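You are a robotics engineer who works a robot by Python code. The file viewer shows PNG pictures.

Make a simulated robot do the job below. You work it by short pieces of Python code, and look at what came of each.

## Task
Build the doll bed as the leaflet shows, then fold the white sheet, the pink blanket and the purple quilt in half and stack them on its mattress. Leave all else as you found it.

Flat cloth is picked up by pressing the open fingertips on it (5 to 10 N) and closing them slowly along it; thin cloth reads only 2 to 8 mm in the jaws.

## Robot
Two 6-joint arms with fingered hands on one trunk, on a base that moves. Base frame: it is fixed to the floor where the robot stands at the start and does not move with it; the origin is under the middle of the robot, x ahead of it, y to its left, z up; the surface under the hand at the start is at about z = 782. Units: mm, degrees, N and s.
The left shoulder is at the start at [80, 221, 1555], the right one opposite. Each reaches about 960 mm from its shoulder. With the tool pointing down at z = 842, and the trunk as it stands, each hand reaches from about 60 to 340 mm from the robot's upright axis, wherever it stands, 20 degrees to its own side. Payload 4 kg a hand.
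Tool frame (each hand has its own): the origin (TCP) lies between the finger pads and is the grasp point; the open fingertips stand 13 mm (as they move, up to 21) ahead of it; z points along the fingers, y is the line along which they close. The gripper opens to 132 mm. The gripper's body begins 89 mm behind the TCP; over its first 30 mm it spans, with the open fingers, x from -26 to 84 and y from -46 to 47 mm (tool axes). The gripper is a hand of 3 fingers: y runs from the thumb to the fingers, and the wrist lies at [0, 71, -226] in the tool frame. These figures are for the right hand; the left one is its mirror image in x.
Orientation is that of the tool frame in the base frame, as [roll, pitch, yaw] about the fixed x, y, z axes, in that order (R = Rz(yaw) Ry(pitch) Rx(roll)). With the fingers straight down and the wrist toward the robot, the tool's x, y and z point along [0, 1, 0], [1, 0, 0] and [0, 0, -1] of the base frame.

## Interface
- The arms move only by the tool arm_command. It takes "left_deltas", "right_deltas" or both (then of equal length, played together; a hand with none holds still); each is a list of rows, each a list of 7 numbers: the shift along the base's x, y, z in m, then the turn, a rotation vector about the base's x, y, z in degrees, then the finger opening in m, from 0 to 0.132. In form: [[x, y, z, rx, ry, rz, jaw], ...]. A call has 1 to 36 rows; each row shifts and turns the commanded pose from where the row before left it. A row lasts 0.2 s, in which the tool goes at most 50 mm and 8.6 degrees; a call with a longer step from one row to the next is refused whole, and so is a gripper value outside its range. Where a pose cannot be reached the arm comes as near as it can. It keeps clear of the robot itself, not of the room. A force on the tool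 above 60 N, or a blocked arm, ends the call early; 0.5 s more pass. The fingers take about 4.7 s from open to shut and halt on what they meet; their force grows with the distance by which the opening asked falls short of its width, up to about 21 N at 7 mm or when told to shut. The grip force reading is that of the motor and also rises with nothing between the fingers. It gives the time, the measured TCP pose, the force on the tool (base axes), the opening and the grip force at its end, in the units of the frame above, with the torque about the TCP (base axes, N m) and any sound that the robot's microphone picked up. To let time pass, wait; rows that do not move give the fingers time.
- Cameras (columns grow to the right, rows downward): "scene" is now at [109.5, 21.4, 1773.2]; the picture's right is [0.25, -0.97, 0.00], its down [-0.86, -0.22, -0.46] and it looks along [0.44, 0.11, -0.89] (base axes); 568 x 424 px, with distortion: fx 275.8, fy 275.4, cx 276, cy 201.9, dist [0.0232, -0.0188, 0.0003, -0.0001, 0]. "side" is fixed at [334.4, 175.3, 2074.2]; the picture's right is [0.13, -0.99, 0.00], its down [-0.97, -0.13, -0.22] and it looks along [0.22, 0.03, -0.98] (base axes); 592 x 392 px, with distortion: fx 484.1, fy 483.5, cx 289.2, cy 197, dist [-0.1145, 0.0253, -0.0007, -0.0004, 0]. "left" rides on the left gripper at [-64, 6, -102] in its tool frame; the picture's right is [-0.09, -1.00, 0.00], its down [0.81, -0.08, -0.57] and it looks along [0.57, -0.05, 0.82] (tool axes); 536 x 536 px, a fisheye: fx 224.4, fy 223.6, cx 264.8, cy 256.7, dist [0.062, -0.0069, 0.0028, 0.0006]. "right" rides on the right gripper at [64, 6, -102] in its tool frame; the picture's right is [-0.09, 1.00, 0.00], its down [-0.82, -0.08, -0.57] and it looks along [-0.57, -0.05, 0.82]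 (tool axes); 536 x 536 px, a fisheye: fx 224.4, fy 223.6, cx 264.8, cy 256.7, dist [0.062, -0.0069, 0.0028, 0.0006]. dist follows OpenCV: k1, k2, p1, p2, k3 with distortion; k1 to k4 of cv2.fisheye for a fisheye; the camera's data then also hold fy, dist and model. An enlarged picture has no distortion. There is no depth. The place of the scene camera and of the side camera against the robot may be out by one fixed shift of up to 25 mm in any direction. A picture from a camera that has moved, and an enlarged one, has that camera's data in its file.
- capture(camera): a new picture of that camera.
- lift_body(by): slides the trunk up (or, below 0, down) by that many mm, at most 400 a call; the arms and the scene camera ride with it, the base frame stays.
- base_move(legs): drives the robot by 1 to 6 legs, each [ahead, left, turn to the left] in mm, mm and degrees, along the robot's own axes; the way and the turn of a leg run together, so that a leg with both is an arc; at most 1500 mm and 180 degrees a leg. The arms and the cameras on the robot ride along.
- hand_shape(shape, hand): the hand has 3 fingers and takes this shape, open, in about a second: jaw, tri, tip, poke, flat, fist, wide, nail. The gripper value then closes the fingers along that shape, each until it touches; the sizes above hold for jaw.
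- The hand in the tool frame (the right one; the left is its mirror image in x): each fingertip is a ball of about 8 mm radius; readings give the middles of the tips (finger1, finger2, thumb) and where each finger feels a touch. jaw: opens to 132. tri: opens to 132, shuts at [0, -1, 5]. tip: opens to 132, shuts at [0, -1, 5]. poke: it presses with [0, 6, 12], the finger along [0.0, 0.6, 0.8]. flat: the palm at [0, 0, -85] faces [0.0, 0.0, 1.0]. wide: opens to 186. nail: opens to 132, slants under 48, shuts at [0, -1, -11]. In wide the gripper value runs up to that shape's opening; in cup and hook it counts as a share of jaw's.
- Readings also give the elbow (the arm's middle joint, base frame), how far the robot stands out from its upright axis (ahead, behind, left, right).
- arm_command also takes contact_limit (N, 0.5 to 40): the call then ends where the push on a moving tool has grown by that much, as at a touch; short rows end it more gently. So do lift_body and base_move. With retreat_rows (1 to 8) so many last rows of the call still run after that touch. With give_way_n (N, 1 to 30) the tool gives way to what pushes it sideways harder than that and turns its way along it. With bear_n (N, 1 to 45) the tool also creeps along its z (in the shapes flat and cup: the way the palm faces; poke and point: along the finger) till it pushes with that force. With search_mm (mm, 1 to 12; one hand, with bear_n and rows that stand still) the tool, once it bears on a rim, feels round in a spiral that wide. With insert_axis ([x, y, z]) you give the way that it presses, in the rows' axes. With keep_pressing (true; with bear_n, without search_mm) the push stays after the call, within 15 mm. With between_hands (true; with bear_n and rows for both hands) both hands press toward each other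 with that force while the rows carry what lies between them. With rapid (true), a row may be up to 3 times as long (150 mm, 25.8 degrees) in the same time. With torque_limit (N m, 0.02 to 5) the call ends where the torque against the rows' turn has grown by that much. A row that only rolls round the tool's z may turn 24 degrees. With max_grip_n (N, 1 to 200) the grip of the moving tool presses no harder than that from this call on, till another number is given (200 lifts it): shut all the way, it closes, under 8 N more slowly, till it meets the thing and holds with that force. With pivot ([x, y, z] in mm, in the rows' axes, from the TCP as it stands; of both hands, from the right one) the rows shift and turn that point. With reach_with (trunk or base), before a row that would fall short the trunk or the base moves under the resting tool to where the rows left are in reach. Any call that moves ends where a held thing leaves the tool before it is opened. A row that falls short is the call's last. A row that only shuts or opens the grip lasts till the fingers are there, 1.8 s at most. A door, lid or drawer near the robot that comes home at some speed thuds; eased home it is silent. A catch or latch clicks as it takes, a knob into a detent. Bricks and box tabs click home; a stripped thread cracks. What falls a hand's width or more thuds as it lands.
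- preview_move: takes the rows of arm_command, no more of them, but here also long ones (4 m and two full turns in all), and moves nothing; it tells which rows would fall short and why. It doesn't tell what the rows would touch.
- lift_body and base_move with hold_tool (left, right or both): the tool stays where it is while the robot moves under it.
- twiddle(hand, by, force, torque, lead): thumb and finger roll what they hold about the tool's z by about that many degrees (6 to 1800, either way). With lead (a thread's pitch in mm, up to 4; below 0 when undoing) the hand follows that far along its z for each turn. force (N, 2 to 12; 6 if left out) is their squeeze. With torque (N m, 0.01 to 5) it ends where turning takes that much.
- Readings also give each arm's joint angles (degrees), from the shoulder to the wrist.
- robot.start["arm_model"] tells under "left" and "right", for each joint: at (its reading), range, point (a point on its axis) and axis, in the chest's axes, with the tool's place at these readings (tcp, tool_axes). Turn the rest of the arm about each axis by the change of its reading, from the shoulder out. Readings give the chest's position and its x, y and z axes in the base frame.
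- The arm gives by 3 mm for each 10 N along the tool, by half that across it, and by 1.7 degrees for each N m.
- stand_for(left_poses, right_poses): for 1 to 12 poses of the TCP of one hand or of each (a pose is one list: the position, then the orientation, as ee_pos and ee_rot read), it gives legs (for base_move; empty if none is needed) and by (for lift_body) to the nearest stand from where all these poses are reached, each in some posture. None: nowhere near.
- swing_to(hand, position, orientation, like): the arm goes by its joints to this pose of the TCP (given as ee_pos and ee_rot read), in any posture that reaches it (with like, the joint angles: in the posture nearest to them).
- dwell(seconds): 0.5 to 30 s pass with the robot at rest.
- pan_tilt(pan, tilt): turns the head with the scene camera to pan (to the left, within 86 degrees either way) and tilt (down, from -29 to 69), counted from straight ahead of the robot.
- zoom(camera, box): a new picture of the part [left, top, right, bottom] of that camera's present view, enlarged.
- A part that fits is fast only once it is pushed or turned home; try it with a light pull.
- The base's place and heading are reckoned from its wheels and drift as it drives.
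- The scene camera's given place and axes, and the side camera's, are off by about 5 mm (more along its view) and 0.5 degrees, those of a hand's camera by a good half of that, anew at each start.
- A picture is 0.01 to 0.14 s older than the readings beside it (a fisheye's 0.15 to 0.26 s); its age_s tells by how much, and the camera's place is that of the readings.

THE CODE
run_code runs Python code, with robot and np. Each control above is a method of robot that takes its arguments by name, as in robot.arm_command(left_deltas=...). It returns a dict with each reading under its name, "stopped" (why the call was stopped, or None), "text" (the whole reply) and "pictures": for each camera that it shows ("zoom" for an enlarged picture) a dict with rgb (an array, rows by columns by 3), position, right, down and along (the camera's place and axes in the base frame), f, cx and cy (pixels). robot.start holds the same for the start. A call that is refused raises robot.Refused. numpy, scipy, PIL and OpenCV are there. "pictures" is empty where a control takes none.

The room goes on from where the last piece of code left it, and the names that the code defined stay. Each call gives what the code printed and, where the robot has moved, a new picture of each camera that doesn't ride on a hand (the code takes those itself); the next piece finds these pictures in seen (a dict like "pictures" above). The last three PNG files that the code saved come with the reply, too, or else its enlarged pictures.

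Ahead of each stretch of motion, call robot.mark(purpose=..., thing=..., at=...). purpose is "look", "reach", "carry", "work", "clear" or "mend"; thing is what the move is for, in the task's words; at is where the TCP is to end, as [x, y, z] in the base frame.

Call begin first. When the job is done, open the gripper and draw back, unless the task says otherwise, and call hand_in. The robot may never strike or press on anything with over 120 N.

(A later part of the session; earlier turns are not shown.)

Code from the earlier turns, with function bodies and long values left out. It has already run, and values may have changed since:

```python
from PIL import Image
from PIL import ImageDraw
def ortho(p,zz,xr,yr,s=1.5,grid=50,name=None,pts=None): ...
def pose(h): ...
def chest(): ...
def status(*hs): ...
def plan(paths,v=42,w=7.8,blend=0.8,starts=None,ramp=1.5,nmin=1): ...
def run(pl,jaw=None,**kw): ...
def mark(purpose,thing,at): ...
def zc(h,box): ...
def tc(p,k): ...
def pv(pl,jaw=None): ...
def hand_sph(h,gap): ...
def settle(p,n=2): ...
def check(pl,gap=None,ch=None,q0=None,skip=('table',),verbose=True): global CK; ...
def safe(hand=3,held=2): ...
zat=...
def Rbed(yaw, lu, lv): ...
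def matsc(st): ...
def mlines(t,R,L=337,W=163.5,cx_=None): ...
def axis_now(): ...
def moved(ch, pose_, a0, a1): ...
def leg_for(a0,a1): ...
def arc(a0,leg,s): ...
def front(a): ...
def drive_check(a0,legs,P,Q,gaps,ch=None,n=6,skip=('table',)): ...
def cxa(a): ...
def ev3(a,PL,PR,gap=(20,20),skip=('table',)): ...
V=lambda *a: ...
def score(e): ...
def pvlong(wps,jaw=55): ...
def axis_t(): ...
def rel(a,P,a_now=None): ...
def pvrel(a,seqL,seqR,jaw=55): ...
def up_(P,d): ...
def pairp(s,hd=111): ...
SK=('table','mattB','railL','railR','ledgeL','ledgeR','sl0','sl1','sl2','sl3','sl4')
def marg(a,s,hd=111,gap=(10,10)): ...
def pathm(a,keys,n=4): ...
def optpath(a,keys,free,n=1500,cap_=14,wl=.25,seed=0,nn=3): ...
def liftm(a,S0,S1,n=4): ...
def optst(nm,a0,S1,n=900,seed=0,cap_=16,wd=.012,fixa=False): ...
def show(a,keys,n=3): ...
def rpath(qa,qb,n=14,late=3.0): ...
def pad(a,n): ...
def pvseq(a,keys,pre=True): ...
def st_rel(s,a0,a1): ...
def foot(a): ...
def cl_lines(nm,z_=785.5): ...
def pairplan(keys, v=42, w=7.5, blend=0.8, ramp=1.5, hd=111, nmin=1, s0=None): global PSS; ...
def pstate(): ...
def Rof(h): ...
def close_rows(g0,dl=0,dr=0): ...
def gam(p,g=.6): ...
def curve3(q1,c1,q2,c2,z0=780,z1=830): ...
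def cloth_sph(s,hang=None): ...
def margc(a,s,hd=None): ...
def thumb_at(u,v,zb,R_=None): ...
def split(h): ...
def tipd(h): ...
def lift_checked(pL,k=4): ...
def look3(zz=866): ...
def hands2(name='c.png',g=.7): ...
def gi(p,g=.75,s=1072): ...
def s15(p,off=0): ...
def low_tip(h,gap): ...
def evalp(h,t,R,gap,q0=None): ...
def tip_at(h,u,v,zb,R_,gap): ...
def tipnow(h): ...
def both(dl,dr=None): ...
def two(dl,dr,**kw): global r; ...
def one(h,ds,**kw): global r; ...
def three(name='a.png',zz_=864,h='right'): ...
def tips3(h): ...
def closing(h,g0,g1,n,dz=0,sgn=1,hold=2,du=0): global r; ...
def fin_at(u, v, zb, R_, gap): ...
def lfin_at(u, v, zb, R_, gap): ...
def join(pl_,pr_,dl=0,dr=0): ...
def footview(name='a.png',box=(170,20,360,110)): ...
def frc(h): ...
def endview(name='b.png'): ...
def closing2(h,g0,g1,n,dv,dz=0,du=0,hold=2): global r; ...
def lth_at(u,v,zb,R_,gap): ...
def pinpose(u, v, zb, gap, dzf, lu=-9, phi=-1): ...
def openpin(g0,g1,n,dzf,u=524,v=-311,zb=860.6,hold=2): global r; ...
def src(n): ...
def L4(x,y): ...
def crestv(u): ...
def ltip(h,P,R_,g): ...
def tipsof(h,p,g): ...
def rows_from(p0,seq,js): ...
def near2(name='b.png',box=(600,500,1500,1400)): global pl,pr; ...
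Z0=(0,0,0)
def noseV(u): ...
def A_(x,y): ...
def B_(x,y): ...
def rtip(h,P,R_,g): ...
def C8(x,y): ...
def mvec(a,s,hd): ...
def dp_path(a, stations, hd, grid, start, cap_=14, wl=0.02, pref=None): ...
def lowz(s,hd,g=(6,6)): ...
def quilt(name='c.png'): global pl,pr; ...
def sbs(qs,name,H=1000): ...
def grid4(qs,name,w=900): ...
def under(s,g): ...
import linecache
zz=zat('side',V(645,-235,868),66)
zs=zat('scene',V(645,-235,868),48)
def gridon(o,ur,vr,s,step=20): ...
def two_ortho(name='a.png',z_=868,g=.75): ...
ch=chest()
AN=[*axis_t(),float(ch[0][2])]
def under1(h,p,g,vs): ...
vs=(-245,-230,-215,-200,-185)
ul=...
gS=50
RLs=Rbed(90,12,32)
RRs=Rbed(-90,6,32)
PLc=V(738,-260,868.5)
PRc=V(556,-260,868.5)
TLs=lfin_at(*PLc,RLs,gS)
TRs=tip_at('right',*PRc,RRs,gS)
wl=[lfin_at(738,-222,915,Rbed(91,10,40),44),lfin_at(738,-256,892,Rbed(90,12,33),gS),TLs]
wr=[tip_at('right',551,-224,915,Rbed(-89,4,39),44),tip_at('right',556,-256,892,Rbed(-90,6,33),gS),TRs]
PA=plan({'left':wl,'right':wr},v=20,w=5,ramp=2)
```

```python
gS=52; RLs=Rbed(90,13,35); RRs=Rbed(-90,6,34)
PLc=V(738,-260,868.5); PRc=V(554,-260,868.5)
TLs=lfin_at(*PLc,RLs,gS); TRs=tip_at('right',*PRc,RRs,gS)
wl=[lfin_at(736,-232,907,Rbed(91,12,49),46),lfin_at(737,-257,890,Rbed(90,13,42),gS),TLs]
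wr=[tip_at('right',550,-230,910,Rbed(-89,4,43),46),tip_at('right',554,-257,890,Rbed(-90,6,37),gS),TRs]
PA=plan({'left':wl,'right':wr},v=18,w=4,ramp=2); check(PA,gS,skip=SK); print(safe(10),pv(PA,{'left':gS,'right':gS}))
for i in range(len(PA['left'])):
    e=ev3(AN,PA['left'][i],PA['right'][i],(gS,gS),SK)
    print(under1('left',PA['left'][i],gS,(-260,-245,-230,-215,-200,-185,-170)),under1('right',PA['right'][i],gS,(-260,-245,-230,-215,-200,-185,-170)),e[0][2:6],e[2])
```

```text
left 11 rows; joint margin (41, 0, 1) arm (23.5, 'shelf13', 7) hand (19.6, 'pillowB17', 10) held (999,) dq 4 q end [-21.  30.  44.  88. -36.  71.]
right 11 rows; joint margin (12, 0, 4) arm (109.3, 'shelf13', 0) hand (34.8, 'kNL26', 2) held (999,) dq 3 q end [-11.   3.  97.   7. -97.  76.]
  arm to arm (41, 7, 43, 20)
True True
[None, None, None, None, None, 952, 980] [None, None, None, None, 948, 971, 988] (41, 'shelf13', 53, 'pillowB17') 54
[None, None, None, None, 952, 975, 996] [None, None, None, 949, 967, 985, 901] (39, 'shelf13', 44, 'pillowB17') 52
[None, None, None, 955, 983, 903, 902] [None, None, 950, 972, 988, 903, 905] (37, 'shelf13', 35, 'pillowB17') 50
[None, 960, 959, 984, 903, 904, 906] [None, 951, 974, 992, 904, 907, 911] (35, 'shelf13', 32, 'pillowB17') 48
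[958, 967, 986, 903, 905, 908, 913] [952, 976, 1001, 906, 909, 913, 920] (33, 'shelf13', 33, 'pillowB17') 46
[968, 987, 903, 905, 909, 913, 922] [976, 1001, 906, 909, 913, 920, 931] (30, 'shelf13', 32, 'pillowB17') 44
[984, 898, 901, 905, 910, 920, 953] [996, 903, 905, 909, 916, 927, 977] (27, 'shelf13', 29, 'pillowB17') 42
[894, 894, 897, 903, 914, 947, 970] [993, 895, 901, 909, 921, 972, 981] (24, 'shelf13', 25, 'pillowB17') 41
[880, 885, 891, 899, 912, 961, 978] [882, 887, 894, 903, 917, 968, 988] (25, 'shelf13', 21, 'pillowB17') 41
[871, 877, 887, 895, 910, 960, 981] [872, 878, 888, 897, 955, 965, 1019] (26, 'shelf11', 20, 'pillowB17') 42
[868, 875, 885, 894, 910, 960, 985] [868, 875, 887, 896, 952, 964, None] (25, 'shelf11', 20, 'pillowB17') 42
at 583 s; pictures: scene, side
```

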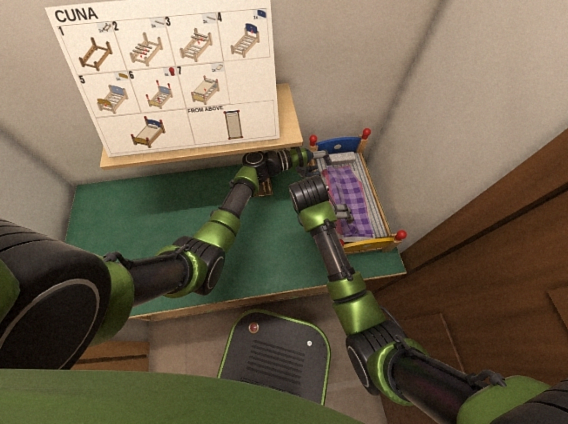

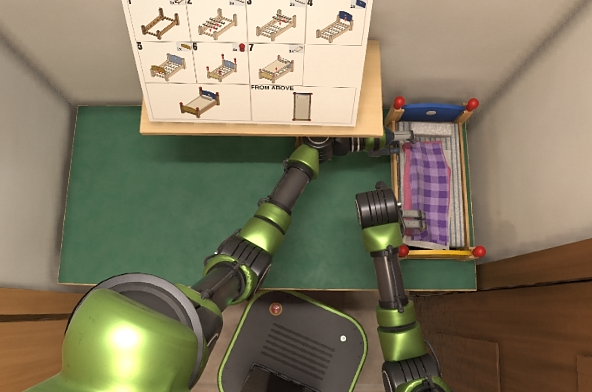

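```python
mark('reach','purple quilt',TRs[0])
r=run(settle(PA,3),jaw={'left':gS,'right':gS}); status('left','right'); print(tips3('left'),tips3('right')); frc('left'); frc('right'); print(chest()[0])
pl,pr=hands2('b.png'); Q1=two_ortho('a.png')
```

```text
["left joints allow a turn about the tool's z of: [60.0, -30.0]", "right joints allow a turn about the tool's z of: [90.0, -30.0]", 'stops so far: 1']
t 586.4 stopped None
left [ 748.9 -285.1  901. ] yaw 90.0 zax [ 0.225 -0.559 -0.798] F [-0.2  0.1  0.1] gap 51.8 grip 0.1 q [-21.  30.  45.  87. -35.  72.]
right [ 552.7 -286.1  899.1] yaw -89.9 zax [ 0.108 -0.559 -0.822] F [ 0.9 -0.5  0.8] gap 51.5 grip 0.0 q [-11.   3.  98.   7. -97.  76.]
[[761.1, -259.0, 871.5], [738.5, -261.2, 867.2], [749.5, -316.0, 910.0]] [[565.0, -316.4, 907.5], [541.7, -317.3, 905.5], [553.1, -259.7, 868.1]]
['left_mean force: [-0.2, 0.07, 0.02]', 'left_ft_torque: [-0.11, -0.03, 0.08]']
['right_mean force: [0.79, -0.2, 0.81]', 'right_ft_torque: [0.11, 0.12, -0.02]']
[ 148.31882552   93.33027769 1474.7       ]
at 586 s; pictures: scene, side, b.png, a.png
```

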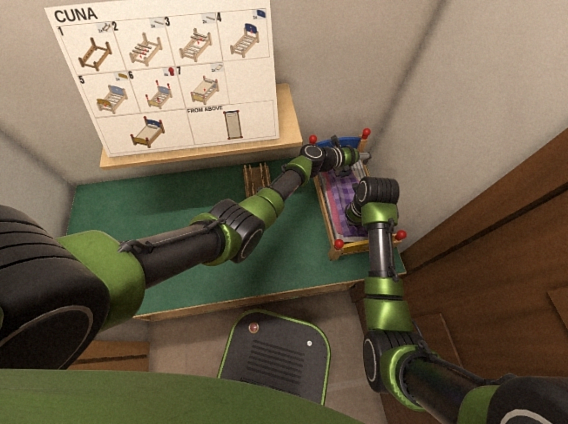

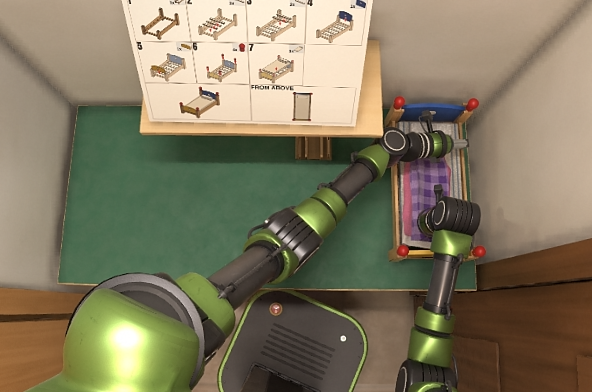

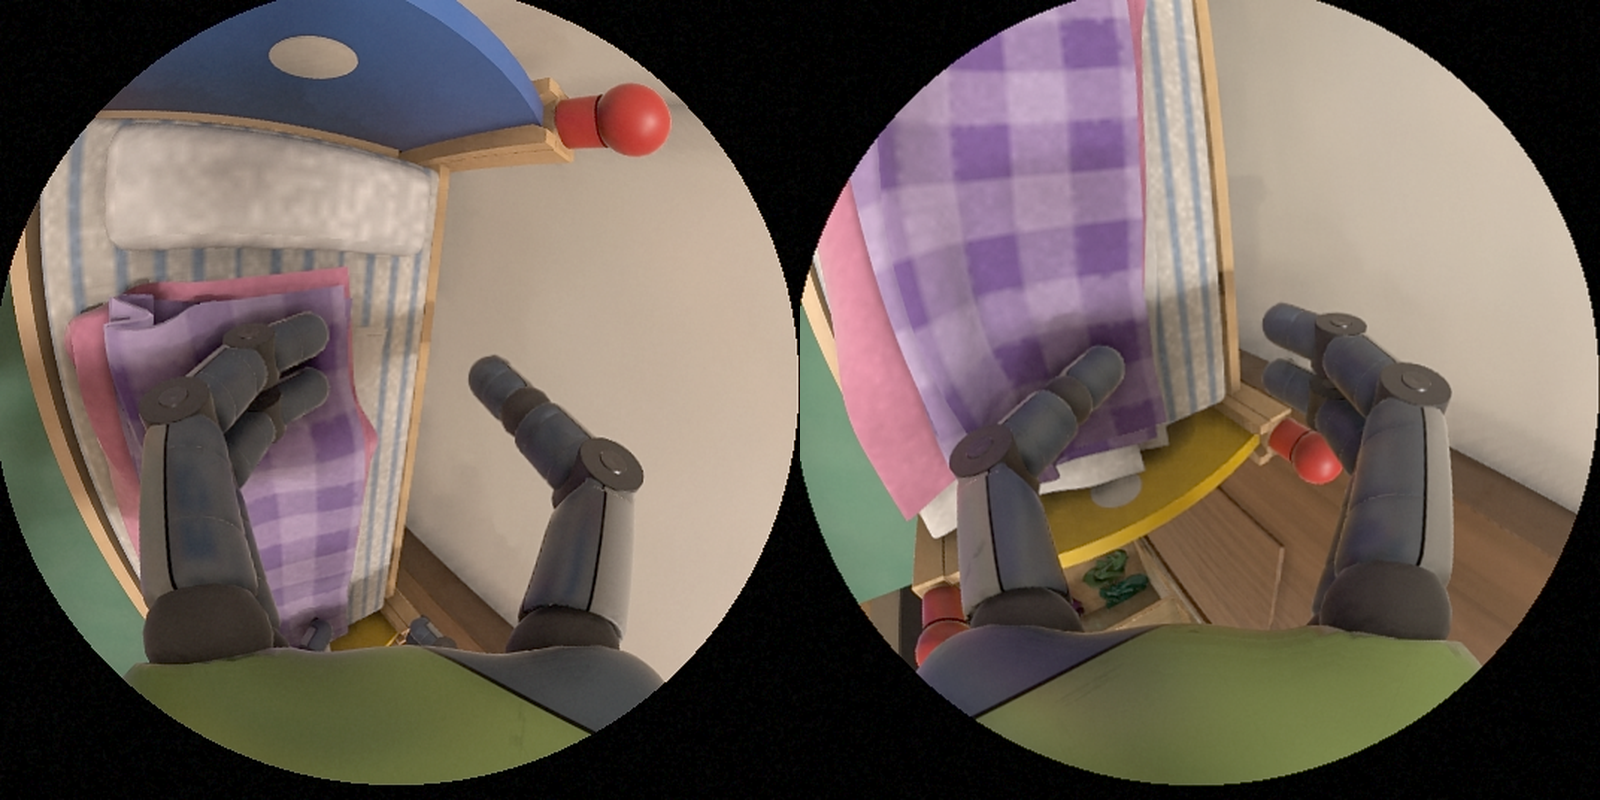

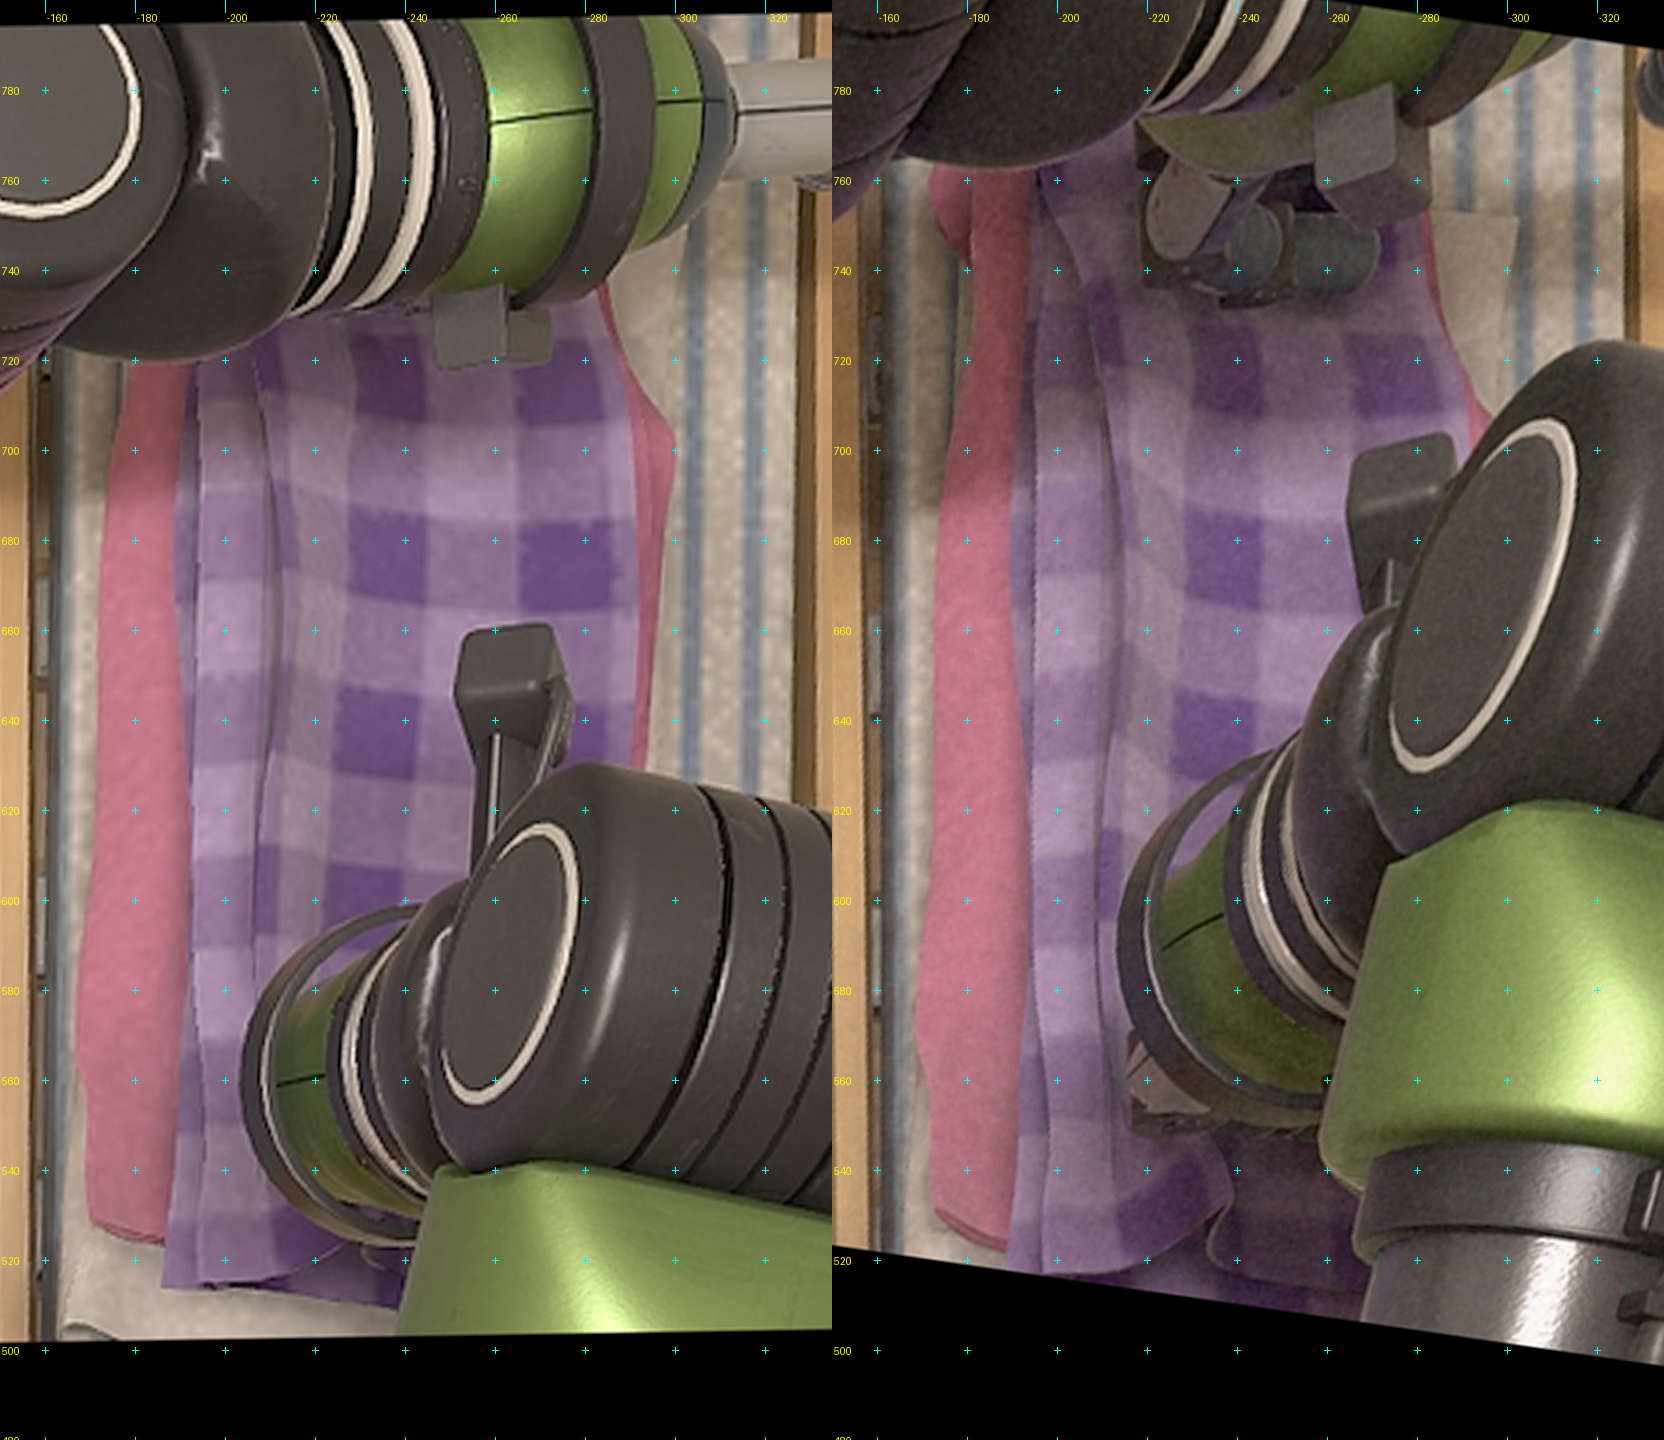

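```python
two([(0,0,-1.4)]*2+[Z0]*3,[(0,0,-1.8)]*2+[Z0]*3); print(tips3('left'),tips3('right')); frc('left'); frc('right')
```

```text
None [[761.1, -257.9, 869.4], [738.2, -262.1, 865.5]] [[553.5, -259.5, 865.6]]
['left_mean force: [-0.35, 0.15, 0.64]', 'right_mean force: [0.72, 0.03, 2.45]']
[[761.1, -257.9, 869.4], [738.2, -262.1, 865.5], [749.5, -314.9, 908.0]] [[565.5, -315.8, 904.6], [542.2, -316.6, 902.7], [553.5, -259.5, 865.6]]
['left_mean force: [-0.35, 0.15, 0.64]', 'left_ft_torque: [-0.1, 0.01, 0.04]']
['right_mean force: [0.72, 0.03, 2.45]', 'right_ft_torque: [0.08, 0.12, -0.01]']
at 588 s; pictures: scene, side
```

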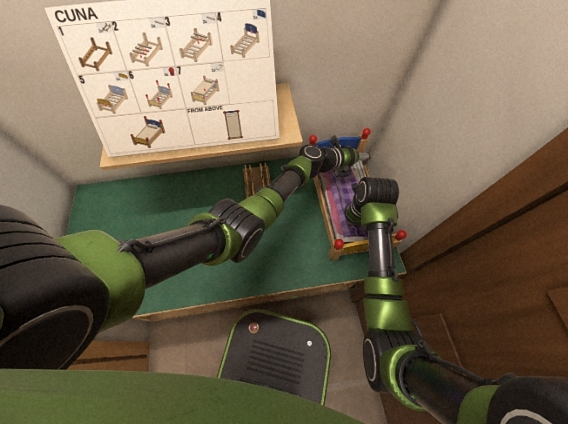

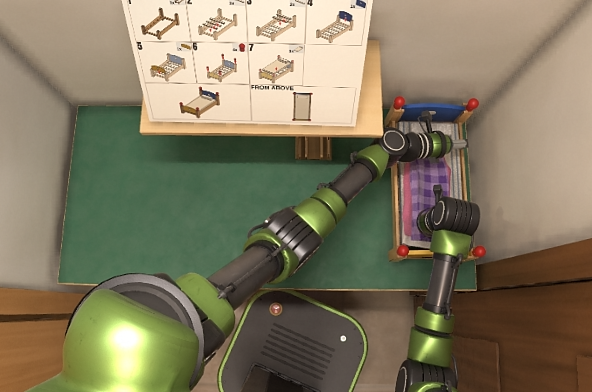

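```python
def ends(name='b.png'):
    z1=zc('left',[30,150,290,410]); z2=zc('right',[60,130,320,390]); W=Image.new('RGB',(1900,950))
    for i,q in enumerate((z1,z2)): W.paste(gi(q,.7,950),(950*i,0))
    W.save(name); return z1,z2
E0=ends('c.png')
mark('work','purple quilt',pose('right')[0]+V(0,-16,0))
two([(0,0,-1.0)]+[(0,-3,0)]*4+[Z0]*3,[(0,0,0)]+[(0,-2.5,0)]*4+[Z0]*3); print(tips3('left'),tips3('right')); frc('left'); frc('right')
E1=ends('b.png'); Q1=two_ortho('a.png')
```

```text
None [[761.6, -270.2, 868.9], [739.3, -272.9, 865.4]] [[554.4, -268.1, 866.0]]
['left_mean force: [-0.58, 1.33, 1.69]', 'right_mean force: [0.45, 1.88, 4.01]']
[[761.6, -270.2, 868.9], [739.3, -272.9, 865.4], [749.9, -327.3, 907.3]] [[566.2, -325.4, 905.4], [542.9, -326.3, 903.4], [554.4, -268.1, 866.0]]
['left_mean force: [-0.58, 1.33, 1.69]', 'left_ft_torque: [-0.07, 0.02, 0.05]']
['right_mean force: [0.45, 1.88, 4.01]', 'right_ft_torque: [0.16, 0.1, -0.01]']
at 589 s; pictures: scene, side, c.png, b.png, a.png
```

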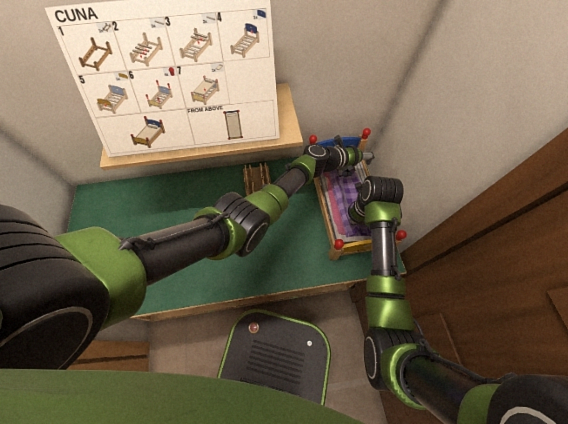

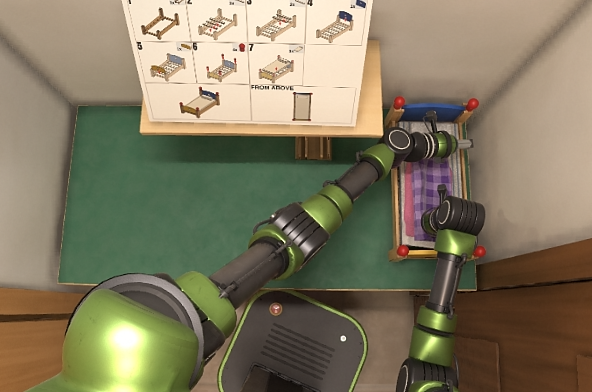

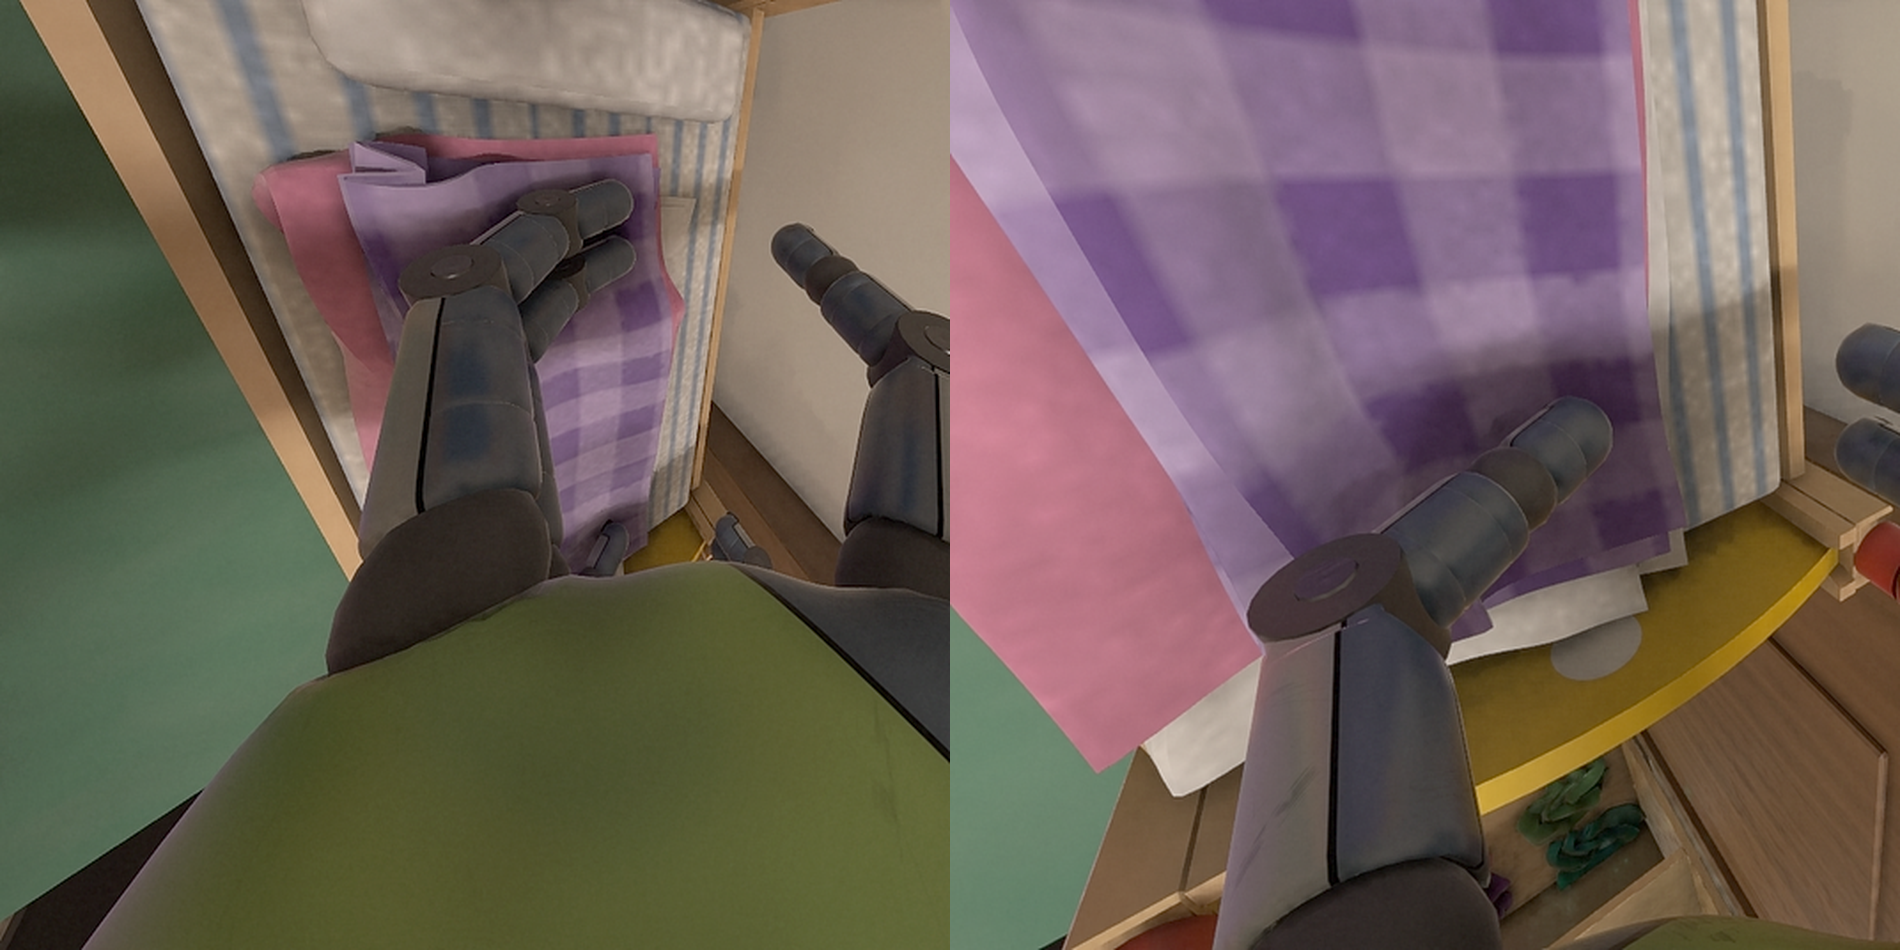

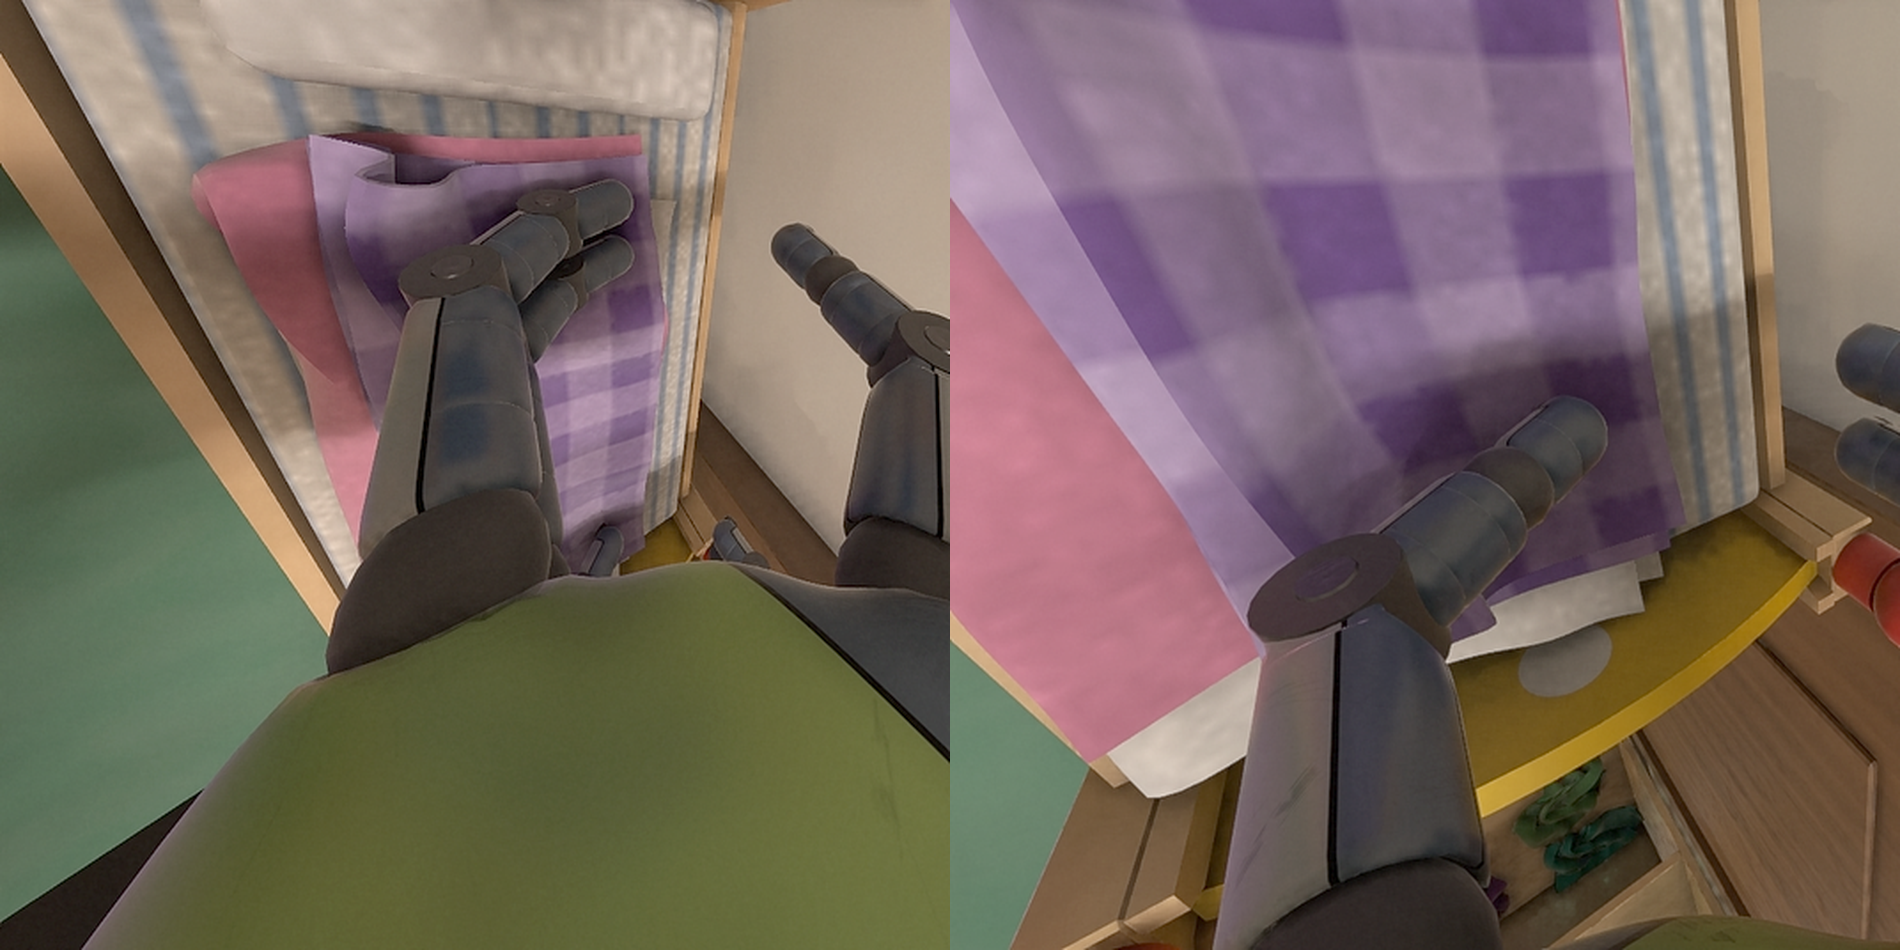

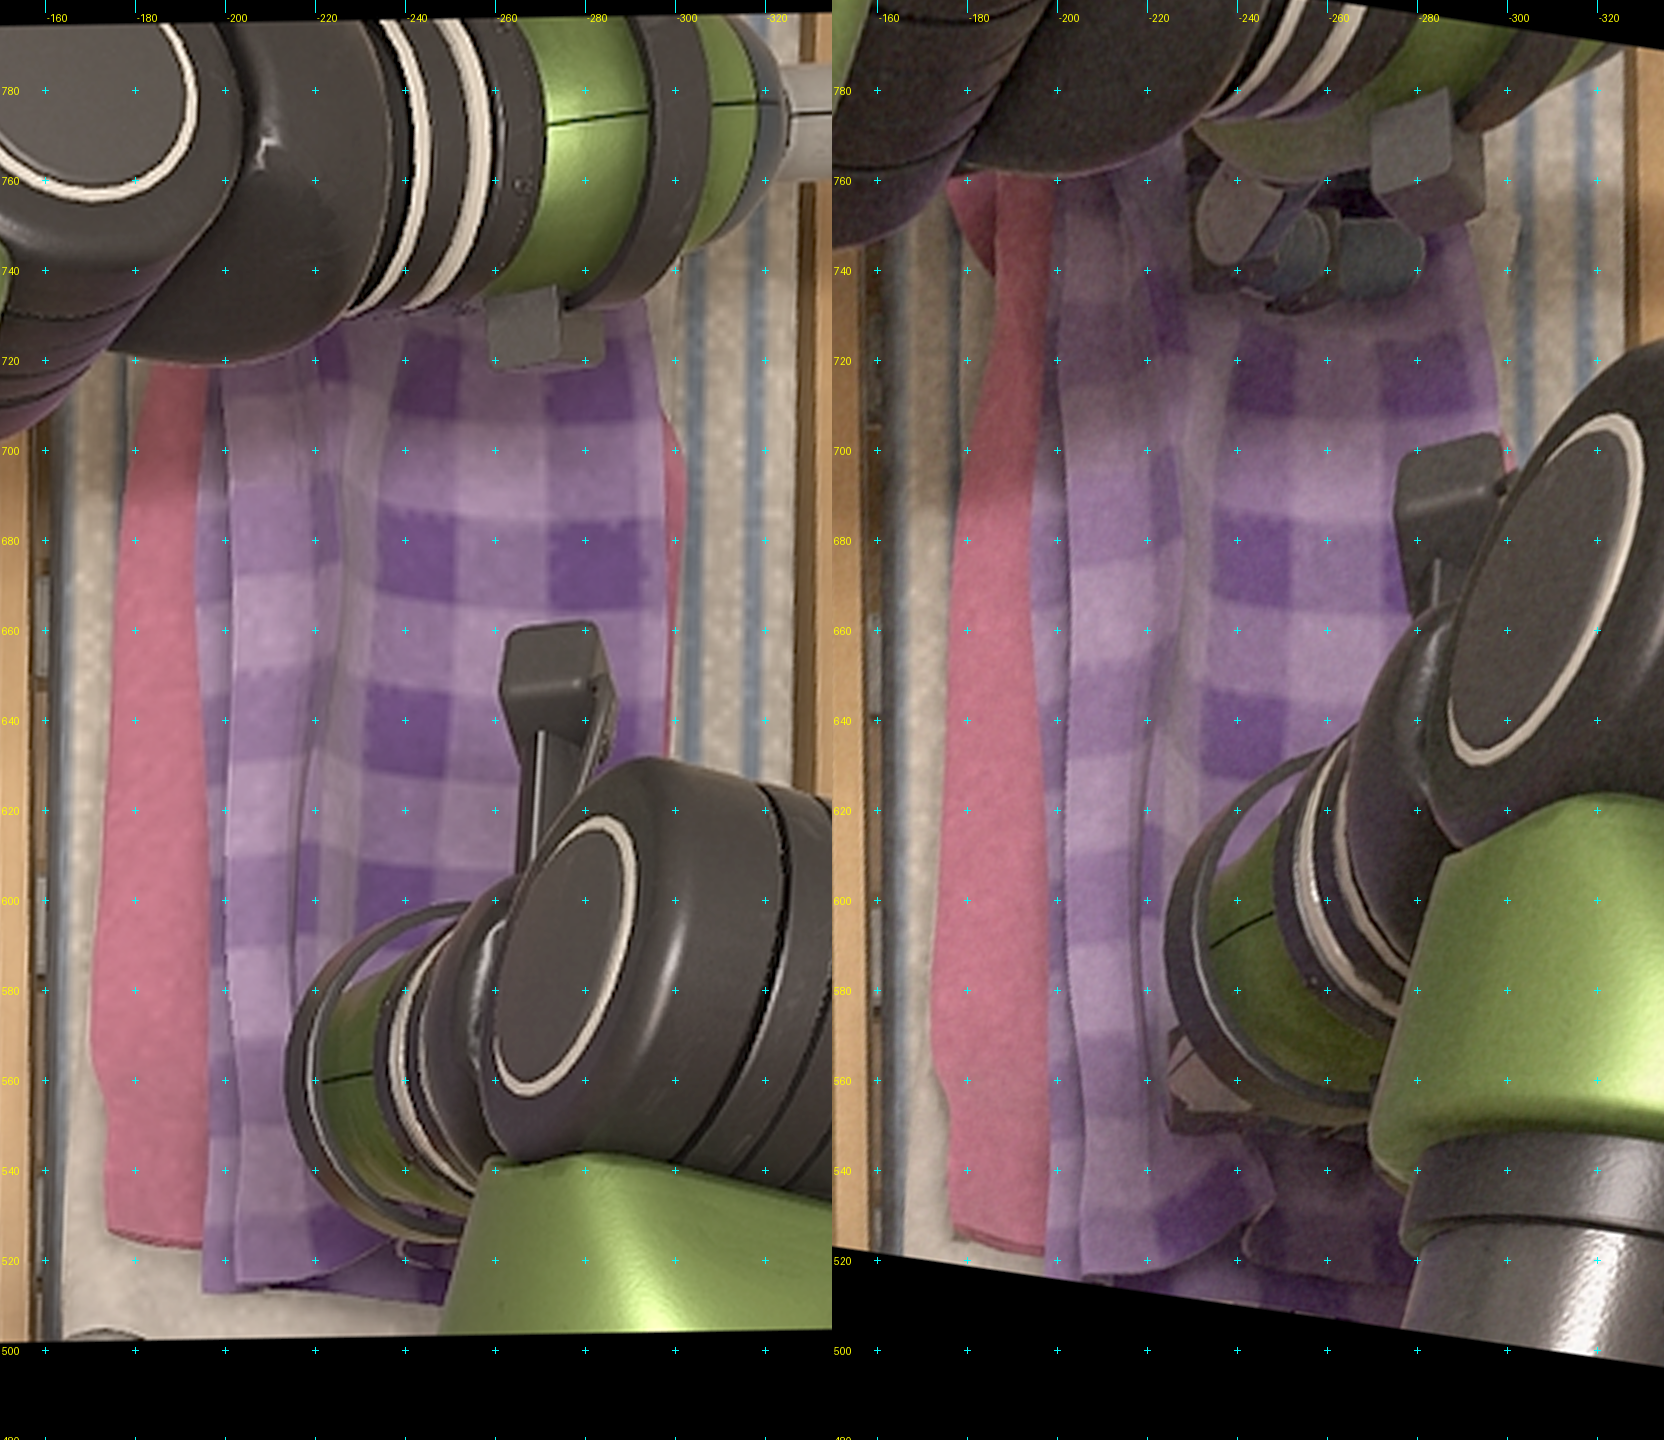

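```python
two([(0,0,.5)]+[Z0]*3,[(0,0,1.3)]+[Z0]*3); print(tips3('left'),tips3('right')); frc('left'); frc('right')
```

```text
None [[761.6, -270.0, 868.8], [739.3, -272.7, 865.3]] [[554.0, -268.4, 866.5]]
['left_mean force: [-0.68, 1.24, 1.94]', 'right_mean force: [0.88, 0.56, 1.61]']
[[761.6, -270.0, 868.8], [739.3, -272.7, 865.3], [750.0, -327.1, 907.2]] [[565.7, -325.6, 906.1], [542.4, -326.4, 904.1], [554.0, -268.4, 866.5]]
['left_mean force: [-0.68, 1.24, 1.94]', 'left_ft_torque: [-0.07, -0.01, 0.08]']
['right_mean force: [0.88, 0.56, 1.61]', 'right_ft_torque: [0.08, 0.09, -0.04]']
at 591 s; pictures: scene, side
```

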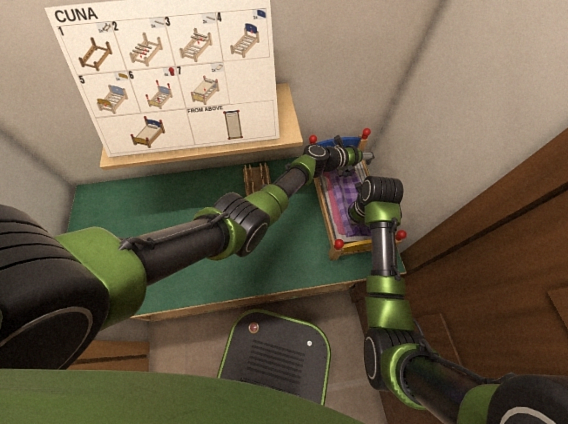

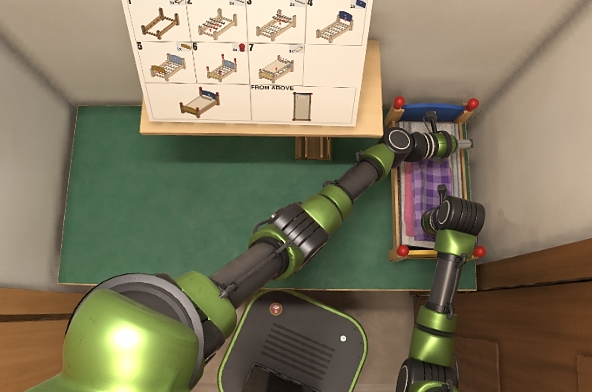

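```python
two([(0,0,.8)]+[(0,-2.25,0)]*4+[Z0]*3,[(0,0,0)]+[(0,-2,0)]*4+[Z0]*3); print(tips3('left'),tips3('right')); frc('left'); frc('right')
E2=ends('b.png'); Q2=two_ortho('a.png')
```

```text
None [[762.1, -279.1, 869.3], [739.9, -282.3, 864.1]] [[553.7, -276.2, 866.5]]
['left_mean force: [-0.3, 0.88, 0.72]', 'right_mean force: [0.51, 1.44, 2.33]']
[[762.1, -279.1, 869.3], [739.9, -282.3, 864.1], [750.5, -336.2, 907.8]] [[565.4, -333.4, 905.9], [542.1, -334.3, 903.9], [553.7, -276.2, 866.5]]
['left_mean force: [-0.3, 0.88, 0.72]', 'left_ft_torque: [-0.1, -0.01, 0.04]']
['right_mean force: [0.51, 1.44, 2.33]', 'right_ft_torque: [0.07, 0.1, -0.03]']
at 592 s; pictures: scene, side, b.png, a.png
```

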